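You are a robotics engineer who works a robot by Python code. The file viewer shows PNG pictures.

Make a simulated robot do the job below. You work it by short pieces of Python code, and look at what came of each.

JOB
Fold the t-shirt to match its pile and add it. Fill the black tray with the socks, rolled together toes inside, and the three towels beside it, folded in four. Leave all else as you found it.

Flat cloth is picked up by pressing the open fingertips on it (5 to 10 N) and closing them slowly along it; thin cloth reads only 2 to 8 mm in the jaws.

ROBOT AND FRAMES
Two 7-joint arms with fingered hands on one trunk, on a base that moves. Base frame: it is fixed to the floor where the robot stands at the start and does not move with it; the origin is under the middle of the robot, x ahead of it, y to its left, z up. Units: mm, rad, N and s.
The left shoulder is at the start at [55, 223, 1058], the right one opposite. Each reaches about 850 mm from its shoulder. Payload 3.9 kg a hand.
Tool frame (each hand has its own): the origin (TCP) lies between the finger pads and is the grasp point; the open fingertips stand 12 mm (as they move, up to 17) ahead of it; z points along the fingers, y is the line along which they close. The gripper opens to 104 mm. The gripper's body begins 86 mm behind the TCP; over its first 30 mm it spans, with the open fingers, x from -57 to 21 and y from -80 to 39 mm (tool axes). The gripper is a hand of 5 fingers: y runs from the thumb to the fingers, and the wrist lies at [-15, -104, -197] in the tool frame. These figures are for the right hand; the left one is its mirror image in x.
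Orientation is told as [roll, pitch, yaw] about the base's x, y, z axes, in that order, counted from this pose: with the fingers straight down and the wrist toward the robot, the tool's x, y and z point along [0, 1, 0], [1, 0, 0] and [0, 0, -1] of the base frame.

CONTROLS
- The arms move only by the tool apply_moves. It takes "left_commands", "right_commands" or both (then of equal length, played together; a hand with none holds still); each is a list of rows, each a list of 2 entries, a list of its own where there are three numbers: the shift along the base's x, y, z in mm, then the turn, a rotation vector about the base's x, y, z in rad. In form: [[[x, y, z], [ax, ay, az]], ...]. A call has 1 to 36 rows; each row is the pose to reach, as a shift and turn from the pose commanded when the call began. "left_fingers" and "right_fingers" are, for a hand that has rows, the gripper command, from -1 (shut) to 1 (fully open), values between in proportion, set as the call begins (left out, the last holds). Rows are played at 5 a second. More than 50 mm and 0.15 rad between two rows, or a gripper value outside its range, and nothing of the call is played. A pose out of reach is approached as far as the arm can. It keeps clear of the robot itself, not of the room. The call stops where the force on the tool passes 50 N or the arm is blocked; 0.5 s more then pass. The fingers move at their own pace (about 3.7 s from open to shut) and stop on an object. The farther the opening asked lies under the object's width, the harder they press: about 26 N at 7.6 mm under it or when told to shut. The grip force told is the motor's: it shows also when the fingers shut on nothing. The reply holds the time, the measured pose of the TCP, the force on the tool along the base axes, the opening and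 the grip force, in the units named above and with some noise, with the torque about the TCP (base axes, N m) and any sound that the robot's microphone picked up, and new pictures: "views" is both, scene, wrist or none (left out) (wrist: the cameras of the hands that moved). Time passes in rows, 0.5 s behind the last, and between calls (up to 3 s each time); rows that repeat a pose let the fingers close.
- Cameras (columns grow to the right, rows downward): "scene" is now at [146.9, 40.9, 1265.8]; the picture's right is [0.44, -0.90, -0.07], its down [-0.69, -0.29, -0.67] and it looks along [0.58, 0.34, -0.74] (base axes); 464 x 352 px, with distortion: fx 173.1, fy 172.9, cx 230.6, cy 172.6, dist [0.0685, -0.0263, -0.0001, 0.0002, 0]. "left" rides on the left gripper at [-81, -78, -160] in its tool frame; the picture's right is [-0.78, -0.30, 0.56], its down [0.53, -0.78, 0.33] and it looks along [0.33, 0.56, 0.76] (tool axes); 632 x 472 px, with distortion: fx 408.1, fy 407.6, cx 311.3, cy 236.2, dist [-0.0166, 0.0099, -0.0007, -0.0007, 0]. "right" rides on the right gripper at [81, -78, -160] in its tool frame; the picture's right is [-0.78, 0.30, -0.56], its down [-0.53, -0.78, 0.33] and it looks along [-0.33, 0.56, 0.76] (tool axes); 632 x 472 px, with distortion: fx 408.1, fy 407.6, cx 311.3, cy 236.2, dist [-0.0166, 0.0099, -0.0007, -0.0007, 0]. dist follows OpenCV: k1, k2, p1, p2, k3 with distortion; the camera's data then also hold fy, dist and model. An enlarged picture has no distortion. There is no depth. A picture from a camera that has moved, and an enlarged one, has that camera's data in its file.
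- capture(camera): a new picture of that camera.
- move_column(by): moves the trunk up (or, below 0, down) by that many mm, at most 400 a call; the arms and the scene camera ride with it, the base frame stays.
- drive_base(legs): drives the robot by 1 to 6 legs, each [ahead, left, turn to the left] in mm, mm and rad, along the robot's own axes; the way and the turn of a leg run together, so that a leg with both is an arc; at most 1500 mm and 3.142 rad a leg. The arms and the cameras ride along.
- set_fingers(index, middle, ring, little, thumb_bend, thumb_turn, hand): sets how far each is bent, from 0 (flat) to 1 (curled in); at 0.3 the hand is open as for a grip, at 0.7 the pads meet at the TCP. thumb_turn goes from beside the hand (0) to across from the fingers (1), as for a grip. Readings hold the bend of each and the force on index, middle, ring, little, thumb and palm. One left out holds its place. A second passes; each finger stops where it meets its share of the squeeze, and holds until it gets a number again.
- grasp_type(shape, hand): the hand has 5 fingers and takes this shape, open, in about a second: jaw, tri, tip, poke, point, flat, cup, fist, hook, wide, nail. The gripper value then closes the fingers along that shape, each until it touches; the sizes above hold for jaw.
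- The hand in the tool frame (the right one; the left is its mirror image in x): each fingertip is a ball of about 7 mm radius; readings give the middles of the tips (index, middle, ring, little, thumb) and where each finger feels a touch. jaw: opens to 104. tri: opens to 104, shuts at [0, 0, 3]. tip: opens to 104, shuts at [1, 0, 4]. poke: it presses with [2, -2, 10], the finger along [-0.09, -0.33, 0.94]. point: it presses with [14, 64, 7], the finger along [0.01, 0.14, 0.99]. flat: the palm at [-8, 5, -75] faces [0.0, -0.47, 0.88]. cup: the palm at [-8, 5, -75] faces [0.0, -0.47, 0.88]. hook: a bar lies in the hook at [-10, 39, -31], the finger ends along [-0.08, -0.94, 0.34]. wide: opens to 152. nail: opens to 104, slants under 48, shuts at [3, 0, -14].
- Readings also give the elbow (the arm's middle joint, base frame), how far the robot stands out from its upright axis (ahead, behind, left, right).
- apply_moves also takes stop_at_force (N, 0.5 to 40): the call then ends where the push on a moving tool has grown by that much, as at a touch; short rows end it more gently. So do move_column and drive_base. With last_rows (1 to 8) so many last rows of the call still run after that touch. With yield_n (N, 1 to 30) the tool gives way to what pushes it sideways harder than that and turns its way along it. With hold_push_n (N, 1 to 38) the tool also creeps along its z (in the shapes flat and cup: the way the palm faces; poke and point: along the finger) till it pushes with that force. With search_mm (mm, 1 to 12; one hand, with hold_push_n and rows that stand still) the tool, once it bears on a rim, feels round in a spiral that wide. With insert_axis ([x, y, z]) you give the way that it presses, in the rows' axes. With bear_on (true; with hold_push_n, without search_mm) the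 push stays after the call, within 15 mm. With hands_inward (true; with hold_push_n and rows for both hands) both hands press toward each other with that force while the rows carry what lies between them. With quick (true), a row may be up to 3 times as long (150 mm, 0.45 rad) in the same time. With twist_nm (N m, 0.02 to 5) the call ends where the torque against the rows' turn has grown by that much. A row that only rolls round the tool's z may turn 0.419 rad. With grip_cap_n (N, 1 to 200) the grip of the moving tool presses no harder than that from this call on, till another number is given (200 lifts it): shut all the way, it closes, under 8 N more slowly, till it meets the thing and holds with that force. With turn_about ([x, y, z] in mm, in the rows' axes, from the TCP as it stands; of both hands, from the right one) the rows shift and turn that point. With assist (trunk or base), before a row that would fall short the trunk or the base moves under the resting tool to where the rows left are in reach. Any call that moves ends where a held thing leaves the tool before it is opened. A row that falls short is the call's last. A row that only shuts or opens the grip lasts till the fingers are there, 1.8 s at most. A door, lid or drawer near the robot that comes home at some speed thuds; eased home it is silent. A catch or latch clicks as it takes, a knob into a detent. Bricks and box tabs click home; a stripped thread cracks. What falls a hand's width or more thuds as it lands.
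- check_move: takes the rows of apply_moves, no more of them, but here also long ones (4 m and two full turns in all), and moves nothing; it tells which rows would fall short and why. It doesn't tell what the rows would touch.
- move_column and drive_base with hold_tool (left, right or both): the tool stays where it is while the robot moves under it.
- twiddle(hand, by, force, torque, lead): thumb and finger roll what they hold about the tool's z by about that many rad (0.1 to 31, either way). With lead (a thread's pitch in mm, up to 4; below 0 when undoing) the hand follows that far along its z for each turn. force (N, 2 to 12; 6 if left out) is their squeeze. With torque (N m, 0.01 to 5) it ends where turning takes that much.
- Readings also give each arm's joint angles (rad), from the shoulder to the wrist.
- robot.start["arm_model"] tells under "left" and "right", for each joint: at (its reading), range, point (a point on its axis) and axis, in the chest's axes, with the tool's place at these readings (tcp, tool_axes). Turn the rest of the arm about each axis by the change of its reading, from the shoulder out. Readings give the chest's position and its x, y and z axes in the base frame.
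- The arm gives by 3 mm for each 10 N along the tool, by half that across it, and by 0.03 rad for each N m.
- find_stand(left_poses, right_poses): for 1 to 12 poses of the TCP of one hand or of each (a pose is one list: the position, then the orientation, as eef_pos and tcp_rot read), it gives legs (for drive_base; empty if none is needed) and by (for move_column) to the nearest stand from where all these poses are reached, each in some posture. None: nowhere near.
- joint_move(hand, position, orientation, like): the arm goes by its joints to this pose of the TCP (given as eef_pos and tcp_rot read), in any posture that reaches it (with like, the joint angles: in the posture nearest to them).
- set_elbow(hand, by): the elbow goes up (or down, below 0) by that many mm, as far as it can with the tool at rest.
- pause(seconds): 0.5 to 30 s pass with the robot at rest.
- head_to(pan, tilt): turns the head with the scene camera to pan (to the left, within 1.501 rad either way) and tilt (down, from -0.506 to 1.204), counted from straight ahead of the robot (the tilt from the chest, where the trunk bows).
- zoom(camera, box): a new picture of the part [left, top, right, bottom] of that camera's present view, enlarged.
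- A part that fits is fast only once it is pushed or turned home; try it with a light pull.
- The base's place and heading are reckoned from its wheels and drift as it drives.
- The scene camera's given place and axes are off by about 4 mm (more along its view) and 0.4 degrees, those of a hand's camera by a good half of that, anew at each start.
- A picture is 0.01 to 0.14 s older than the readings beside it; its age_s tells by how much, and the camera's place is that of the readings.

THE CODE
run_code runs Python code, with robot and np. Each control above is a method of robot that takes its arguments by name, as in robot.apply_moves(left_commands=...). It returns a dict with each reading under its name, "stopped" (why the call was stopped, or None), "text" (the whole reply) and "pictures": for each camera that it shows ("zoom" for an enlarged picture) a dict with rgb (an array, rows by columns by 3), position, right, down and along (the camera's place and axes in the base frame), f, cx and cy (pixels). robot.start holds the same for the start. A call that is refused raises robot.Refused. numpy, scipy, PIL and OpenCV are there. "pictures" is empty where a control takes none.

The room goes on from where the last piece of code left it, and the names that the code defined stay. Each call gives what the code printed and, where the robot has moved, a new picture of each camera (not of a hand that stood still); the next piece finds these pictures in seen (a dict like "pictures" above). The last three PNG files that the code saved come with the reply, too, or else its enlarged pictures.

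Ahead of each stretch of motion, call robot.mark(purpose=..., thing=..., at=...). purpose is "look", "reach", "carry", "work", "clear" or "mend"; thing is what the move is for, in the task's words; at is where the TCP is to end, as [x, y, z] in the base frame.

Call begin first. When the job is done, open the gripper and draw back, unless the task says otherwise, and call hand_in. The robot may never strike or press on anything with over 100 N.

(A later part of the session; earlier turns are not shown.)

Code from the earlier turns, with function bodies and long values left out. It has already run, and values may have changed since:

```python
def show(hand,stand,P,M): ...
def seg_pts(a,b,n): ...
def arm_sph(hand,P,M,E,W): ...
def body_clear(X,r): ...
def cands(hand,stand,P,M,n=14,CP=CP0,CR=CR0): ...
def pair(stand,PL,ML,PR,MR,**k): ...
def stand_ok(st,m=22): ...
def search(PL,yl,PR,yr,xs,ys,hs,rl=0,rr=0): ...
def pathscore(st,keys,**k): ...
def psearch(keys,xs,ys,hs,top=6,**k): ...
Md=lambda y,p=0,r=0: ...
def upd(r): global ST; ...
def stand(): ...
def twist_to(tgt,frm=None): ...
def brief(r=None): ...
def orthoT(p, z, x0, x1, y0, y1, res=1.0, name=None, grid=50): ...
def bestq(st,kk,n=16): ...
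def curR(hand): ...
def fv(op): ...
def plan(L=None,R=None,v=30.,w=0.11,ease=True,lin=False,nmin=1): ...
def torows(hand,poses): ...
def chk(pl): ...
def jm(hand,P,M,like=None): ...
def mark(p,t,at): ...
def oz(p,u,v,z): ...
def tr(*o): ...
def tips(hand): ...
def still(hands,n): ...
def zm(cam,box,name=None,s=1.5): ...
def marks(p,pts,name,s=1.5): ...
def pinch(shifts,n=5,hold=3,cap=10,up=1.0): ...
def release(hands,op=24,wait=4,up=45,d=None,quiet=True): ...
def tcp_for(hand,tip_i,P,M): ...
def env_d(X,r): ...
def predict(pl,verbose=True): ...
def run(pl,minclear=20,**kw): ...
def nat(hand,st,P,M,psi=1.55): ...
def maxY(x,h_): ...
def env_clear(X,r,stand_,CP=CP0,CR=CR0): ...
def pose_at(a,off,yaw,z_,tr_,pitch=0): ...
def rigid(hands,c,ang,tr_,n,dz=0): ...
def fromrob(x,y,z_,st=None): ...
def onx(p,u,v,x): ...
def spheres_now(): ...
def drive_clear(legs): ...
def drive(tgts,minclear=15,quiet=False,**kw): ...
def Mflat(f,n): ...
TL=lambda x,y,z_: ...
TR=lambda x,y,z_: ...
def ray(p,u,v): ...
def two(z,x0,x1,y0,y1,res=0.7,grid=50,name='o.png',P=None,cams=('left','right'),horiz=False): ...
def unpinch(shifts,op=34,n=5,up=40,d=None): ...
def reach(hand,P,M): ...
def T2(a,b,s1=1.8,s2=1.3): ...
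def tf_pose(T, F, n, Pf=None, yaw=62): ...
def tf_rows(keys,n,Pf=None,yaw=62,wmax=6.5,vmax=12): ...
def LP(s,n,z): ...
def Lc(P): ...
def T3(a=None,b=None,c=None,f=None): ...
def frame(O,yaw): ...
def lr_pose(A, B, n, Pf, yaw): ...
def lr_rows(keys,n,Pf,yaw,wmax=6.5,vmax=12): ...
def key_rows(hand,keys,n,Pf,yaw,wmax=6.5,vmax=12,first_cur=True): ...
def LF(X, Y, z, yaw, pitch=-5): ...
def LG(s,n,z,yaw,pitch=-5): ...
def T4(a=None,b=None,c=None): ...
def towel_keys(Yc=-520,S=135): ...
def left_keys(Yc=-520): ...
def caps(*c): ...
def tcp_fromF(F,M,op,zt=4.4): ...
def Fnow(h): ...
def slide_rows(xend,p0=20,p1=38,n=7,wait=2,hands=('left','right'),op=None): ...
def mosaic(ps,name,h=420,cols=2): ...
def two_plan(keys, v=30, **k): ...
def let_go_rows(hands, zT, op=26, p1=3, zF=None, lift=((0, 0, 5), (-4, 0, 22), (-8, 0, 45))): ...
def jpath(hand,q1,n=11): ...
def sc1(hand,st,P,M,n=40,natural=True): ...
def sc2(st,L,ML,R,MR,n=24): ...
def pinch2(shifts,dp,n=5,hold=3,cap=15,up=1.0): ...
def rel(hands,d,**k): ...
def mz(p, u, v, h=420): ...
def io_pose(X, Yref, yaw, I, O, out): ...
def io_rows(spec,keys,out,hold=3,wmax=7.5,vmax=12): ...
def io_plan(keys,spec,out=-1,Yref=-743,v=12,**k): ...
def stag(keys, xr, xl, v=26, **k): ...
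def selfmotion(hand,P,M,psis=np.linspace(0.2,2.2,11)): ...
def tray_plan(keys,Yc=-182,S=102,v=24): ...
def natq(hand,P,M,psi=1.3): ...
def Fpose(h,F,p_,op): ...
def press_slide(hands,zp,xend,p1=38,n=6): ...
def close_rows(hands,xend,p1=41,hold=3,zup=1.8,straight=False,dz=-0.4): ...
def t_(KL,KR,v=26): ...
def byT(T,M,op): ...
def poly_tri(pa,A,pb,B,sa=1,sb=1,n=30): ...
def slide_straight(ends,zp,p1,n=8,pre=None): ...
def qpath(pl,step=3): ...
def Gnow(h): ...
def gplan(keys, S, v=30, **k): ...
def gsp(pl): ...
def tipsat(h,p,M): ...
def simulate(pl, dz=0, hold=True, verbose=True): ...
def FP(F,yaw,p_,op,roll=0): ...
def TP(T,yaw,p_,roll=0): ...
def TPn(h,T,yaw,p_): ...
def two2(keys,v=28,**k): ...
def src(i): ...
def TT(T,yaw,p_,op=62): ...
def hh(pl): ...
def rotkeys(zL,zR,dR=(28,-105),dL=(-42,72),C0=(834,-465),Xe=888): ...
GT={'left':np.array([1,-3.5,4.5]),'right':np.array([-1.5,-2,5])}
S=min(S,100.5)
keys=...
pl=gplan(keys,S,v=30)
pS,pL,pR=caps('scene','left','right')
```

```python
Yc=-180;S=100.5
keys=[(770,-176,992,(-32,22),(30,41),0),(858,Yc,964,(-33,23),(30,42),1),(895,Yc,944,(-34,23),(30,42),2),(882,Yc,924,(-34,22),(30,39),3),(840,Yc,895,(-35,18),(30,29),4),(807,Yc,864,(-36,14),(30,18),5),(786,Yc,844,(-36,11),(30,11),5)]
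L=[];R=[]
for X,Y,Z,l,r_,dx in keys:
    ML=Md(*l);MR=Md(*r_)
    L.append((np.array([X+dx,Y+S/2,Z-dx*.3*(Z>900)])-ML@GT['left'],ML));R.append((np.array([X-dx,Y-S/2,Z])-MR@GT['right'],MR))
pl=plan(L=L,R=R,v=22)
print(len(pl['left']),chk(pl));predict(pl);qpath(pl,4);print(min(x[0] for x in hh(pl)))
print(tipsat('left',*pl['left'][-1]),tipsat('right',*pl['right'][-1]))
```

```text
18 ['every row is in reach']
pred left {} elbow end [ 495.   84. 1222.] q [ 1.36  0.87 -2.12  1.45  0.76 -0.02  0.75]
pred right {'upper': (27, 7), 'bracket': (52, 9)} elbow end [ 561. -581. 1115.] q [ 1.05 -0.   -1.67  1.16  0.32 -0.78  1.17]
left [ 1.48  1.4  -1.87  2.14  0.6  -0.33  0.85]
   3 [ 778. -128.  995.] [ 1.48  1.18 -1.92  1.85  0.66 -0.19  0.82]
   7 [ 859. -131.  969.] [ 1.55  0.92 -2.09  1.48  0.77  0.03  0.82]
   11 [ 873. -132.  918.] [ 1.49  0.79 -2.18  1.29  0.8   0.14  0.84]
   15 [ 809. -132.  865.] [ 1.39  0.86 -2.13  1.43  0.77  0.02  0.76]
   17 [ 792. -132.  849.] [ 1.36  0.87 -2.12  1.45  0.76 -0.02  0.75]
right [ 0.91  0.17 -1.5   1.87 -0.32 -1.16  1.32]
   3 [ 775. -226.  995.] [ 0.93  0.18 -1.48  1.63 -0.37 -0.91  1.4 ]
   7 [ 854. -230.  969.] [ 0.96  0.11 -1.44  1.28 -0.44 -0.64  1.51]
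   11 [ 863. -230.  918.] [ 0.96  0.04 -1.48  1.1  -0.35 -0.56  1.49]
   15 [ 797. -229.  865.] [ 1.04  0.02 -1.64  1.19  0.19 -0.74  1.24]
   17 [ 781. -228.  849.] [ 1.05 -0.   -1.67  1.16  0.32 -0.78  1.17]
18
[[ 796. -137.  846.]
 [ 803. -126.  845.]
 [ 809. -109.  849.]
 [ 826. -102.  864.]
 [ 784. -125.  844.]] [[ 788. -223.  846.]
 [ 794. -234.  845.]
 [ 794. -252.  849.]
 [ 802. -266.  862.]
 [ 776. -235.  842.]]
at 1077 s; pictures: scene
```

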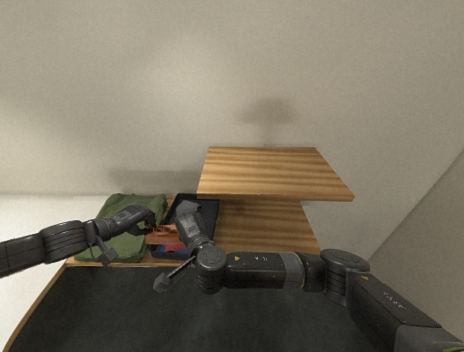

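```python
keys=[(770,-176,986,(-32,22),(30,44),0),(858,Yc,958,(-33,23),(30,47),1),(895,Yc,942,(-34,23),(30,46),2),(882,Yc,923,(-34,22),(30,41),3),(840,Yc,895,(-35,18),(30,30),4),(807,Yc,864,(-37,14),(30,18),5),(786,Yc,844,(-38,11),(30,11),5)]
L=[];R=[]
for X,Y,Z,l,r_,dx in keys:
    ML=Md(*l);MR=Md(*r_)
    L.append((np.array([X+dx,Y+S/2,Z-dx*.3*(Z>900)])-ML@GT['left'],ML));R.append((np.array([X-dx,Y-S/2,Z])-MR@GT['right'],MR))
pl=plan(L=L,R=R,v=21)
print(len(pl['left']),chk(pl));res=predict(pl)
if min([v[0] for d in res.values() for v in d.values()]+[99])>=35:
    mark('carry','orange towel',pl['left'][-1][0])
    r=run(pl)
    pS,pL,pR=caps('scene','left','right');zs=zm('scene',[135,185,235,275],'z.png',1.8)
```

```text
19 ['every row is in reach']
pred left {} elbow end [ 502.   80. 1230.] q [ 1.4   0.85 -2.19  1.43  0.71  0.03  0.81]
pred right {'upper': (46, 8), 'bracket': (57, 10)} elbow end [ 564. -580. 1120.] q [ 1.07 -0.   -1.7   1.16  0.33 -0.77  1.2 ]
["left joints allow a turn about the tool's z of: [5.236, -3.665]", "right joints allow a turn about the tool's z of: [0.873, -0.524]", 'stops so far: 2, the hardest at 82 N']
L [ 792.7 -132.   848.5] ypr [-38.  11.   0.] F [-0.  -1.5  0.7] open 0.0 grip 16.0 ff [0.0, 0.1, 0.0, 0.1, 0.0, 0.1] q [ 1.41  0.85 -2.19  1.45  0.76  0.02  0.76] elb [ 501.   81. 1231.]
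R [ 781.3 -227.9  849. ] ypr [30. 11. -0.] F [0.7 1.7 0. ] open 0.0 grip 16.1 ff [0.0, 0.0, 0.0, 0.0, 0.0, 0.0] q [ 1.06  0.   -1.69  1.18  0.31 -0.78  1.2 ] elb [ 563. -583. 1117.]
stand 266 -377 0.2 chest z 1279.0 t 1081.7
at 1083 s; pictures: scene, right, left, z.png
```

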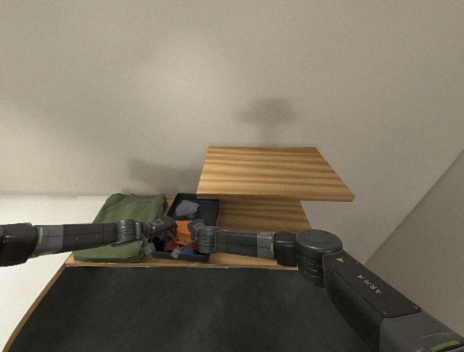

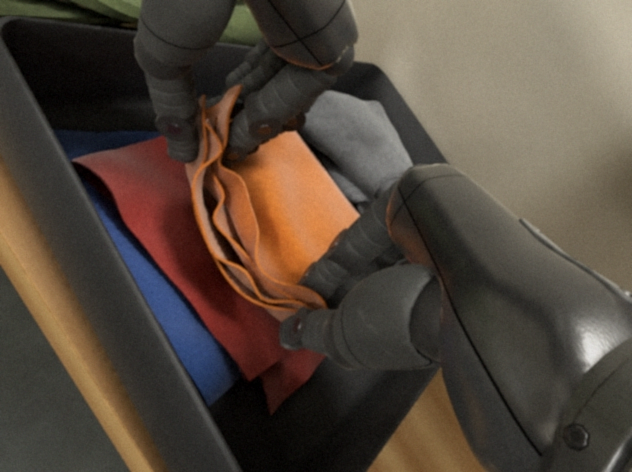

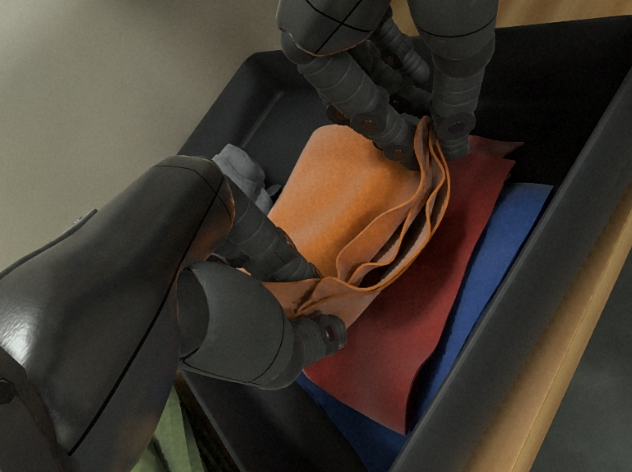

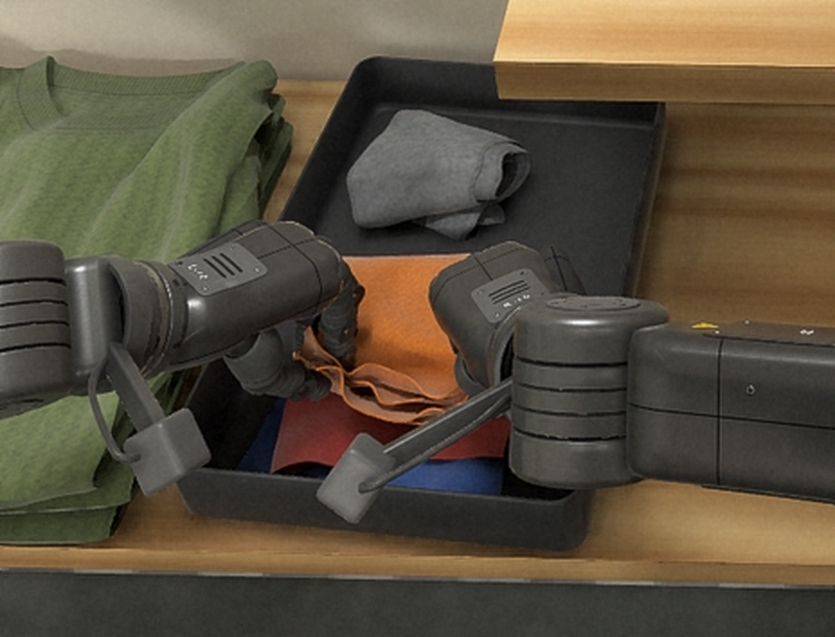

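```python
a=let_go_rows(['left'],839,op=45,zF=849,lift=())['left'];b=let_go_rows(['right'],838.5,op=38,zF=848,lift=())['right']
b+=[(b[-1][0]+[0,0,1.5*(i+1)],b[-1][1]) for i in range(len(a)-len(b))]
pl={'left':a,'right':b};print(chk(pl))
mark('clear','orange towel',a[-1][0])
r=run(pl,lf=45,rf=38);print(tips('left'),tips('right'))
pS,pL,pR=caps('scene','left','right')
```

```text
['every row is in reach']
["left joints allow a turn about the tool's z of: [5.236, -3.491]", "right joints allow a turn about the tool's z of: [1.047, -0.524]", 'stops so far: 2, the hardest at 82 N']
L [ 775.1 -118.7  848.1] ypr [-38.  10.   0.] F [-0.   0.1  0.5] open 44.0 grip 0.1 ff [0.0, 0.1, 0.1, 0.0, 0.0, 0.0] q [ 1.42  0.9  -2.22  1.5   0.75  0.02  0.75] elb [ 490.   91. 1237.]
R [ 765.1 -237.4  849.9] ypr [30. 10. -0.] F [ 0.1  0.  -0.1] open 38.5 grip 0.1 ff [0.0, 0.0, 0.1, 0.1, 0.0, 0.1] q [ 1.06  0.04 -1.7   1.27  0.31 -0.83  1.23] elb [ 564. -597. 1118.]
stand 266 -377 0.2 chest z 1279.4 t 1084.7
[[ 794.7 -142.5  849. ]
 [ 804.7 -128.4  849.9]
 [ 815.5 -115.2  853.7]
 [ 824.  -104.1  865.8]
 [ 751.  -100.3  839.7]] [[ 784.5 -218.3  850.9]
 [ 793.8 -233.5  850.8]
 [ 802.3 -248.8  855.3]
 [ 809.3 -261.8  867.3]
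 [ 742.3 -251.1  841.5]]
at 1085 s; pictures: scene, right, left
```

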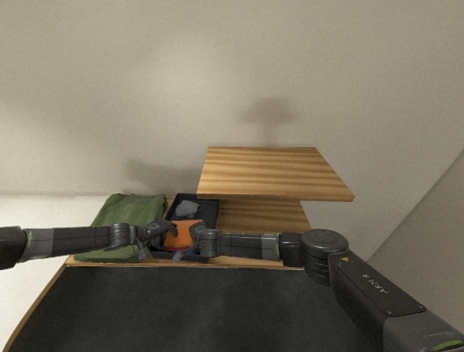

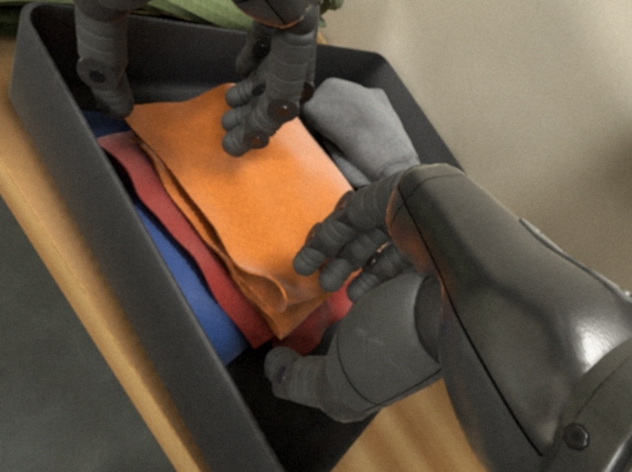

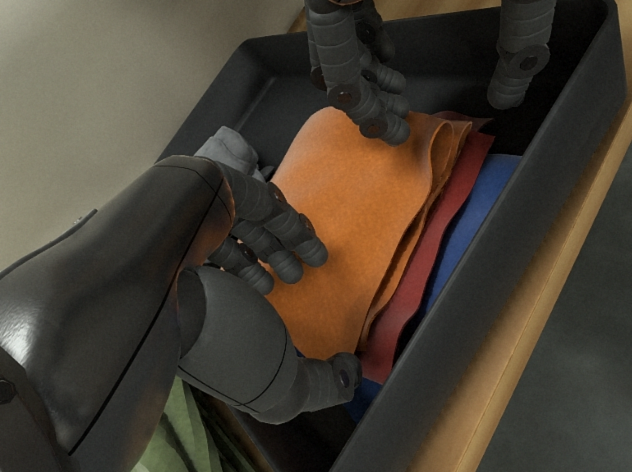

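```python
pL_,ML_=curR('left');pR_,MR_=curR('right')
pl=plan(L=[(pL_+[-2,5,14],ML_),(pL_+[-2,6,55],Md(-37,10)),((745,-95,965),Md(-36,14))],R=[(pR_+[0,0,16],MR_),(pR_+[0,-6,56],Md(30,11)),((735,-290,960),Md(30,18))],v=24)
print(chk(pl));predict(pl)
mark('clear','orange towel',pl['left'][-1][0])
r=run(pl)
pS,pL,pR=caps('scene','left','right');zs=zm('scene',[135,185,235,275],'z.png',1.8)
```

```text
['every row is in reach']
pred left {} elbow end [ 431.  134. 1316.] q [ 1.91  1.11 -2.52  1.83  0.79 -0.03  0.78]
pred right {'upper': (43, 3)} elbow end [ 572. -682. 1153.] q [ 1.17  0.31 -1.65  1.8   0.23 -1.05  1.31]
["left joints allow a turn about the tool's z of: [0.0, -2.793]", "right joints allow a turn about the tool's z of: [2.269, -1.047]", 'stops so far: 2, the hardest at 82 N']
L [745.5 -94.5 964.5] ypr [-36.  14.  -0.] F [0.2 0.1 0.2] open 44.0 grip 0.1 ff [0.1, 0.0, 0.0, 0.0, 0.0, 0.0] q [ 1.93  1.1  -2.54  1.83  0.8  -0.02  0.79] elb [ 432.  132. 1320.]
R [ 735.4 -290.4  960.2] ypr [30. 18. -0.] F [0. 0. 0.] open 38.5 grip 0.0 ff [0.1, 0.1, 0.0, 0.0, 0.0, 0.0] q [ 1.18  0.31 -1.65  1.8   0.23 -1.05  1.31] elb [ 571. -684. 1156.]
stand 266 -377 0.2 chest z 1279.4 t 1087.5
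at 1087 s; pictures: scene, right, left, z.png
```

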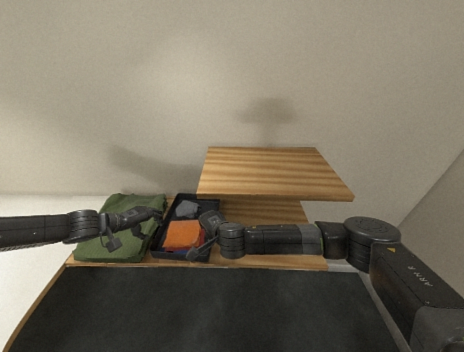

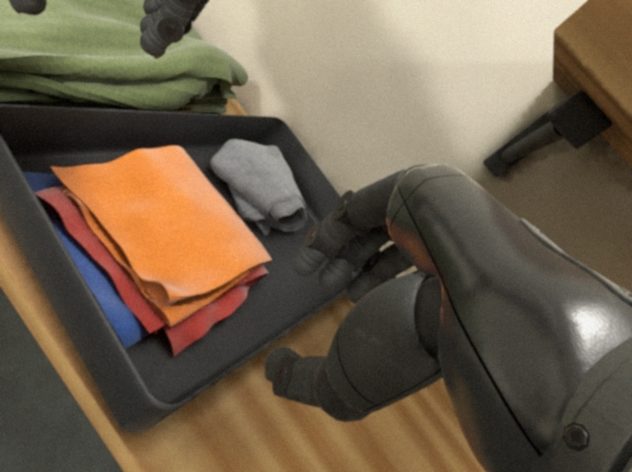

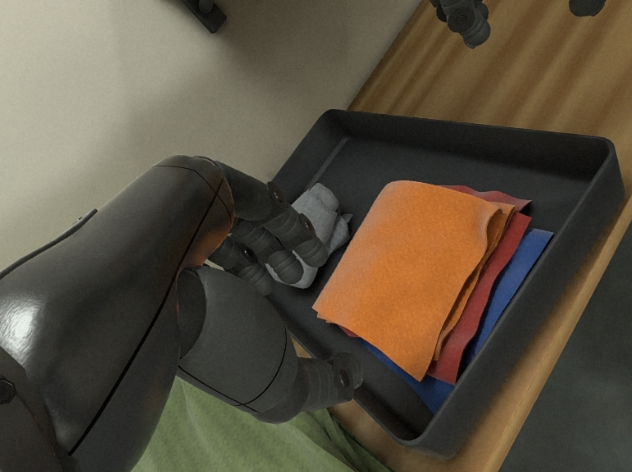

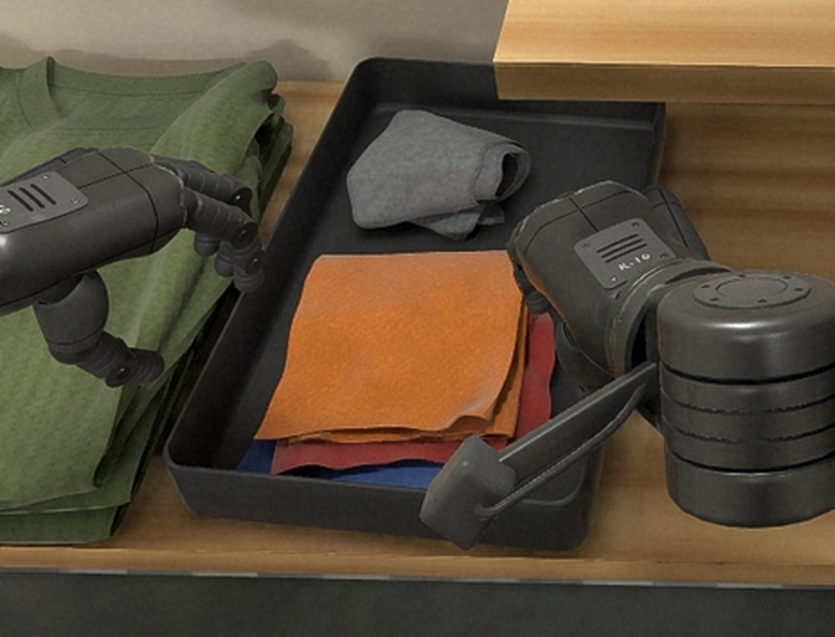

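```python
z1=zm('right',[195,125,325,245],'a.png',1.4);z2=zm('left',[300,160,570,420],'b.png',1.4);z3=zm('right',[20,130,290,365],'c.png',1.4)
```

```text
at 1087 s; pictures: a.png, b.png, c.png
```

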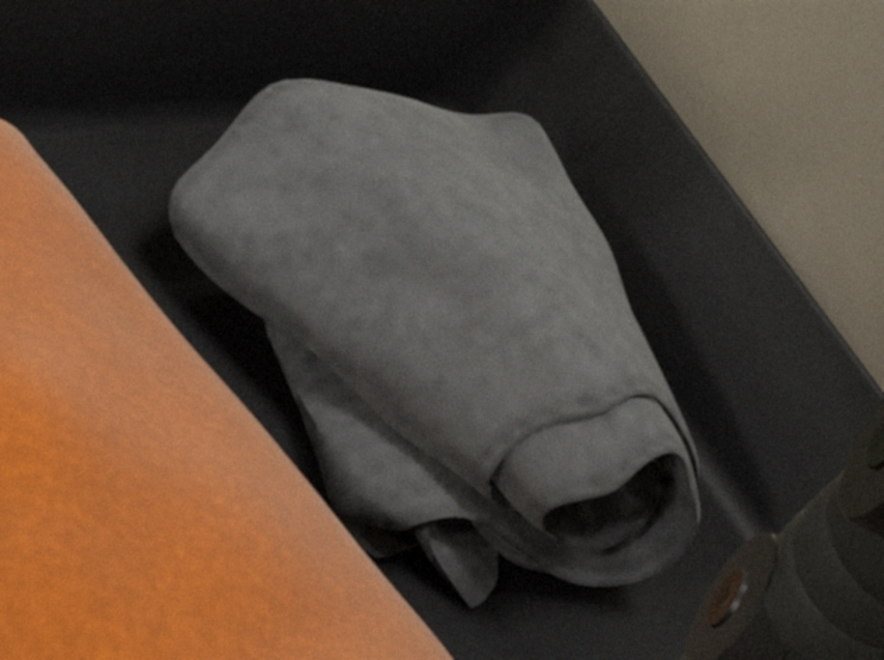

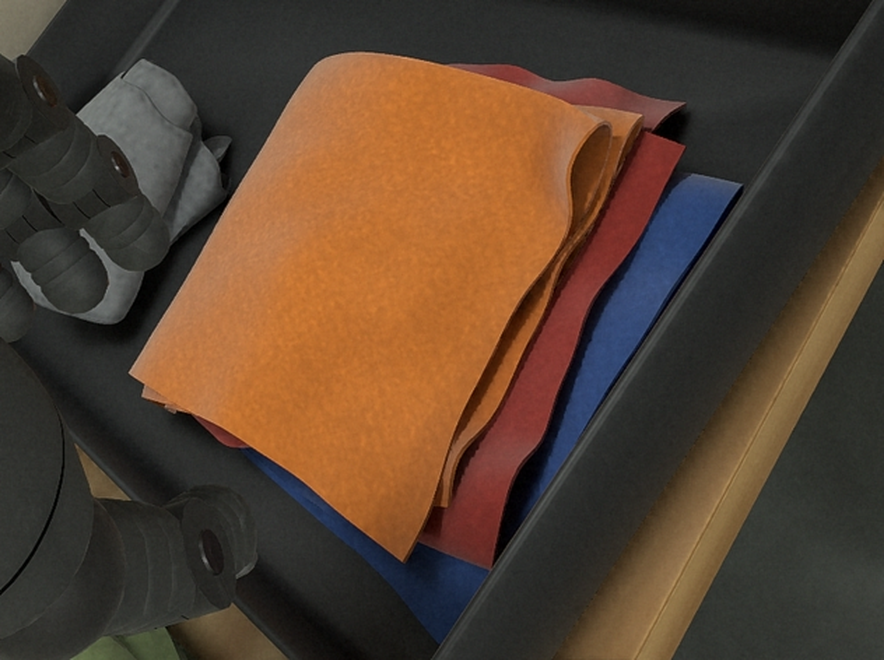

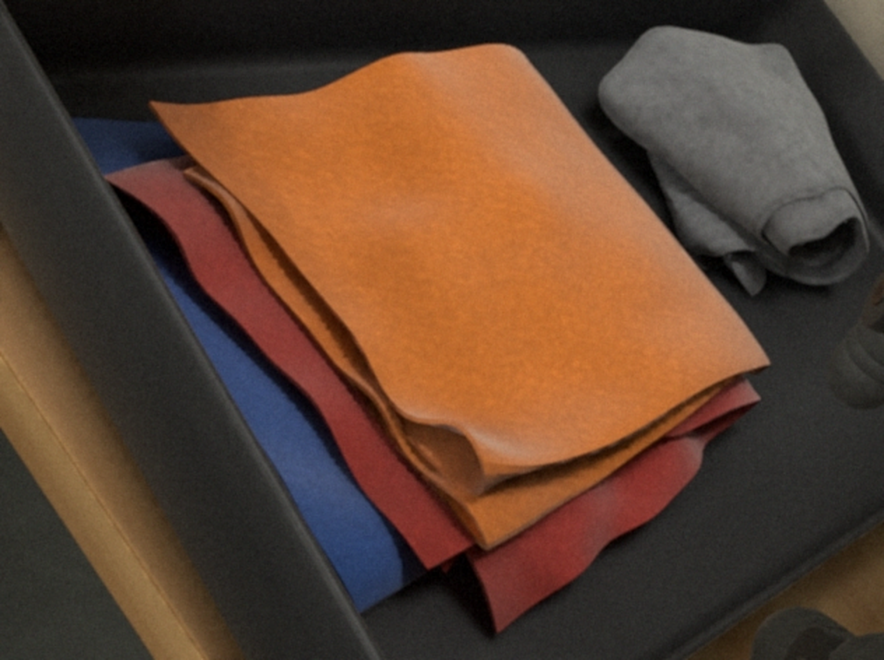

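```python
pl=plan(L=[((670,-85,965),Md(-33,14)),((590,-75,945),Md(-28,14))],R=[((680,-380,962),Md(28,17)),((600,-490,945),Md(24,15))],v=22)
print(len(pl['left']),chk(pl));res=predict(pl);simulate(pl)
if not any('fall short' in l and 'row' in l for l in chk(pl)):
    mark('clear','orange towel',pl['left'][-1][0])
    r=run(pl,lf=104,rf=104)
    pS,=caps('scene');zs=zm('scene',[60,165,240,285],'z.png',2.2)
```

```text
13 ['every row is in reach']
pred left {} elbow end [ 254.  171. 1255.] q [ 1.87  1.7  -2.54  2.28  0.4  -0.29  0.79]
pred right {} elbow end [ 447. -861. 1170.] q [ 1.01  0.97 -1.77  2.44 -0.06 -1.13  1.43]
0 left err 0.4 body 126 {} 
   min [ 1.86  1.14 -2.54  1.86  0.39 -0.29  0.69] max [ 1.92  1.7  -2.46  2.28  0.84 -0.04  0.8 ]
0 right err 0.4 body 58 {} 
   min [ 1.01  0.34 -1.77  1.84 -0.06 -1.16  1.32] max [ 1.17  0.97 -1.65  2.44  0.23 -1.07  1.43]
["left joints allow a turn about the tool's z of: [0.0, -2.094]", "right joints allow a turn about the tool's z of: [0.873, -1.047]", 'stops so far: 2, the hardest at 82 N']
L [589.5 -74.9 945.5] ypr [-28.  14.   0.] F [0.2 0.1 0.2] open 94.7 grip 0.2 ff [0.0, 0.1, 0.0, 0.0, 0.0, 0.0] q [ 1.52  1.66 -2.22  2.28  0.19 -0.28  1.03] elb [ 264.  173. 1268.]
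R [ 600.2 -489.9  944.3] ypr [24. 15. -0.] F [0.4 0.2 0.1] open 99.5 grip 0.1 ff [0.1, 0.0, 0.1, 0.0, 0.0, 0.0] q [ 1.    0.98 -1.75  2.43 -0.06 -1.12  1.42] elb [ 444. -862. 1169.]
stand 266 -377 0.2 chest z 1279.3 t 1091.1
at 1093 s; pictures: scene, right, left, z.png
```

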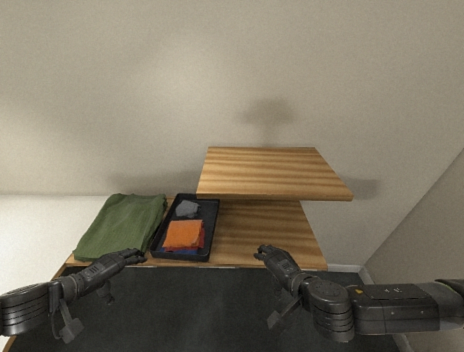

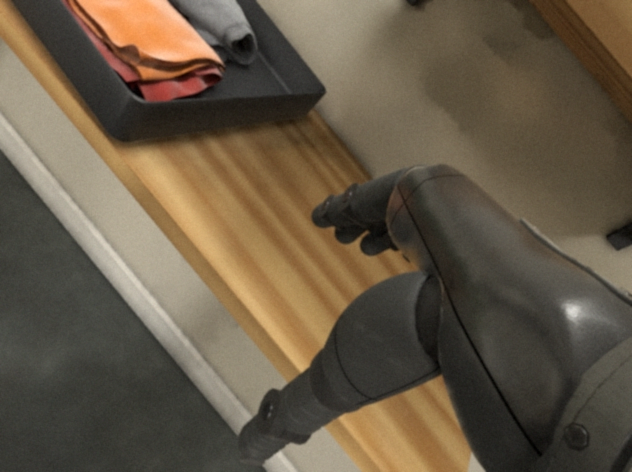

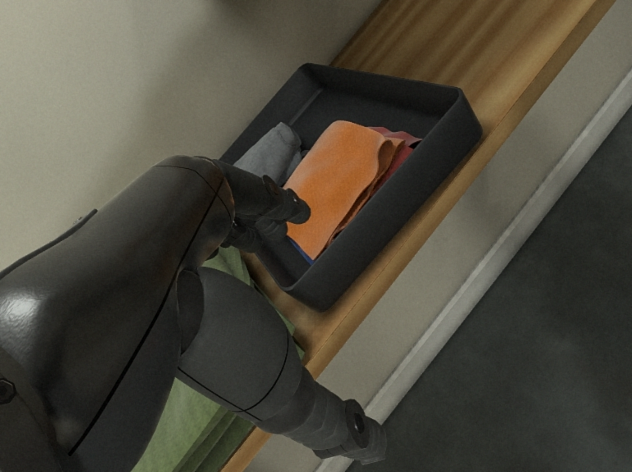

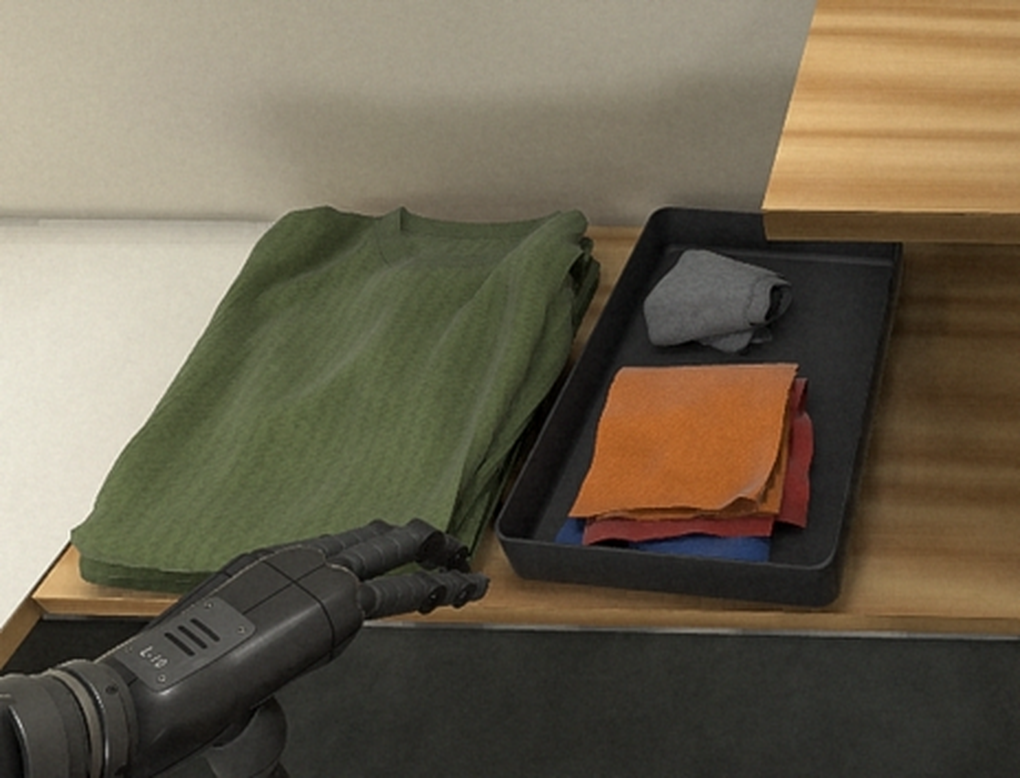

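Request:
hand_in()

```text
Handed in.
```

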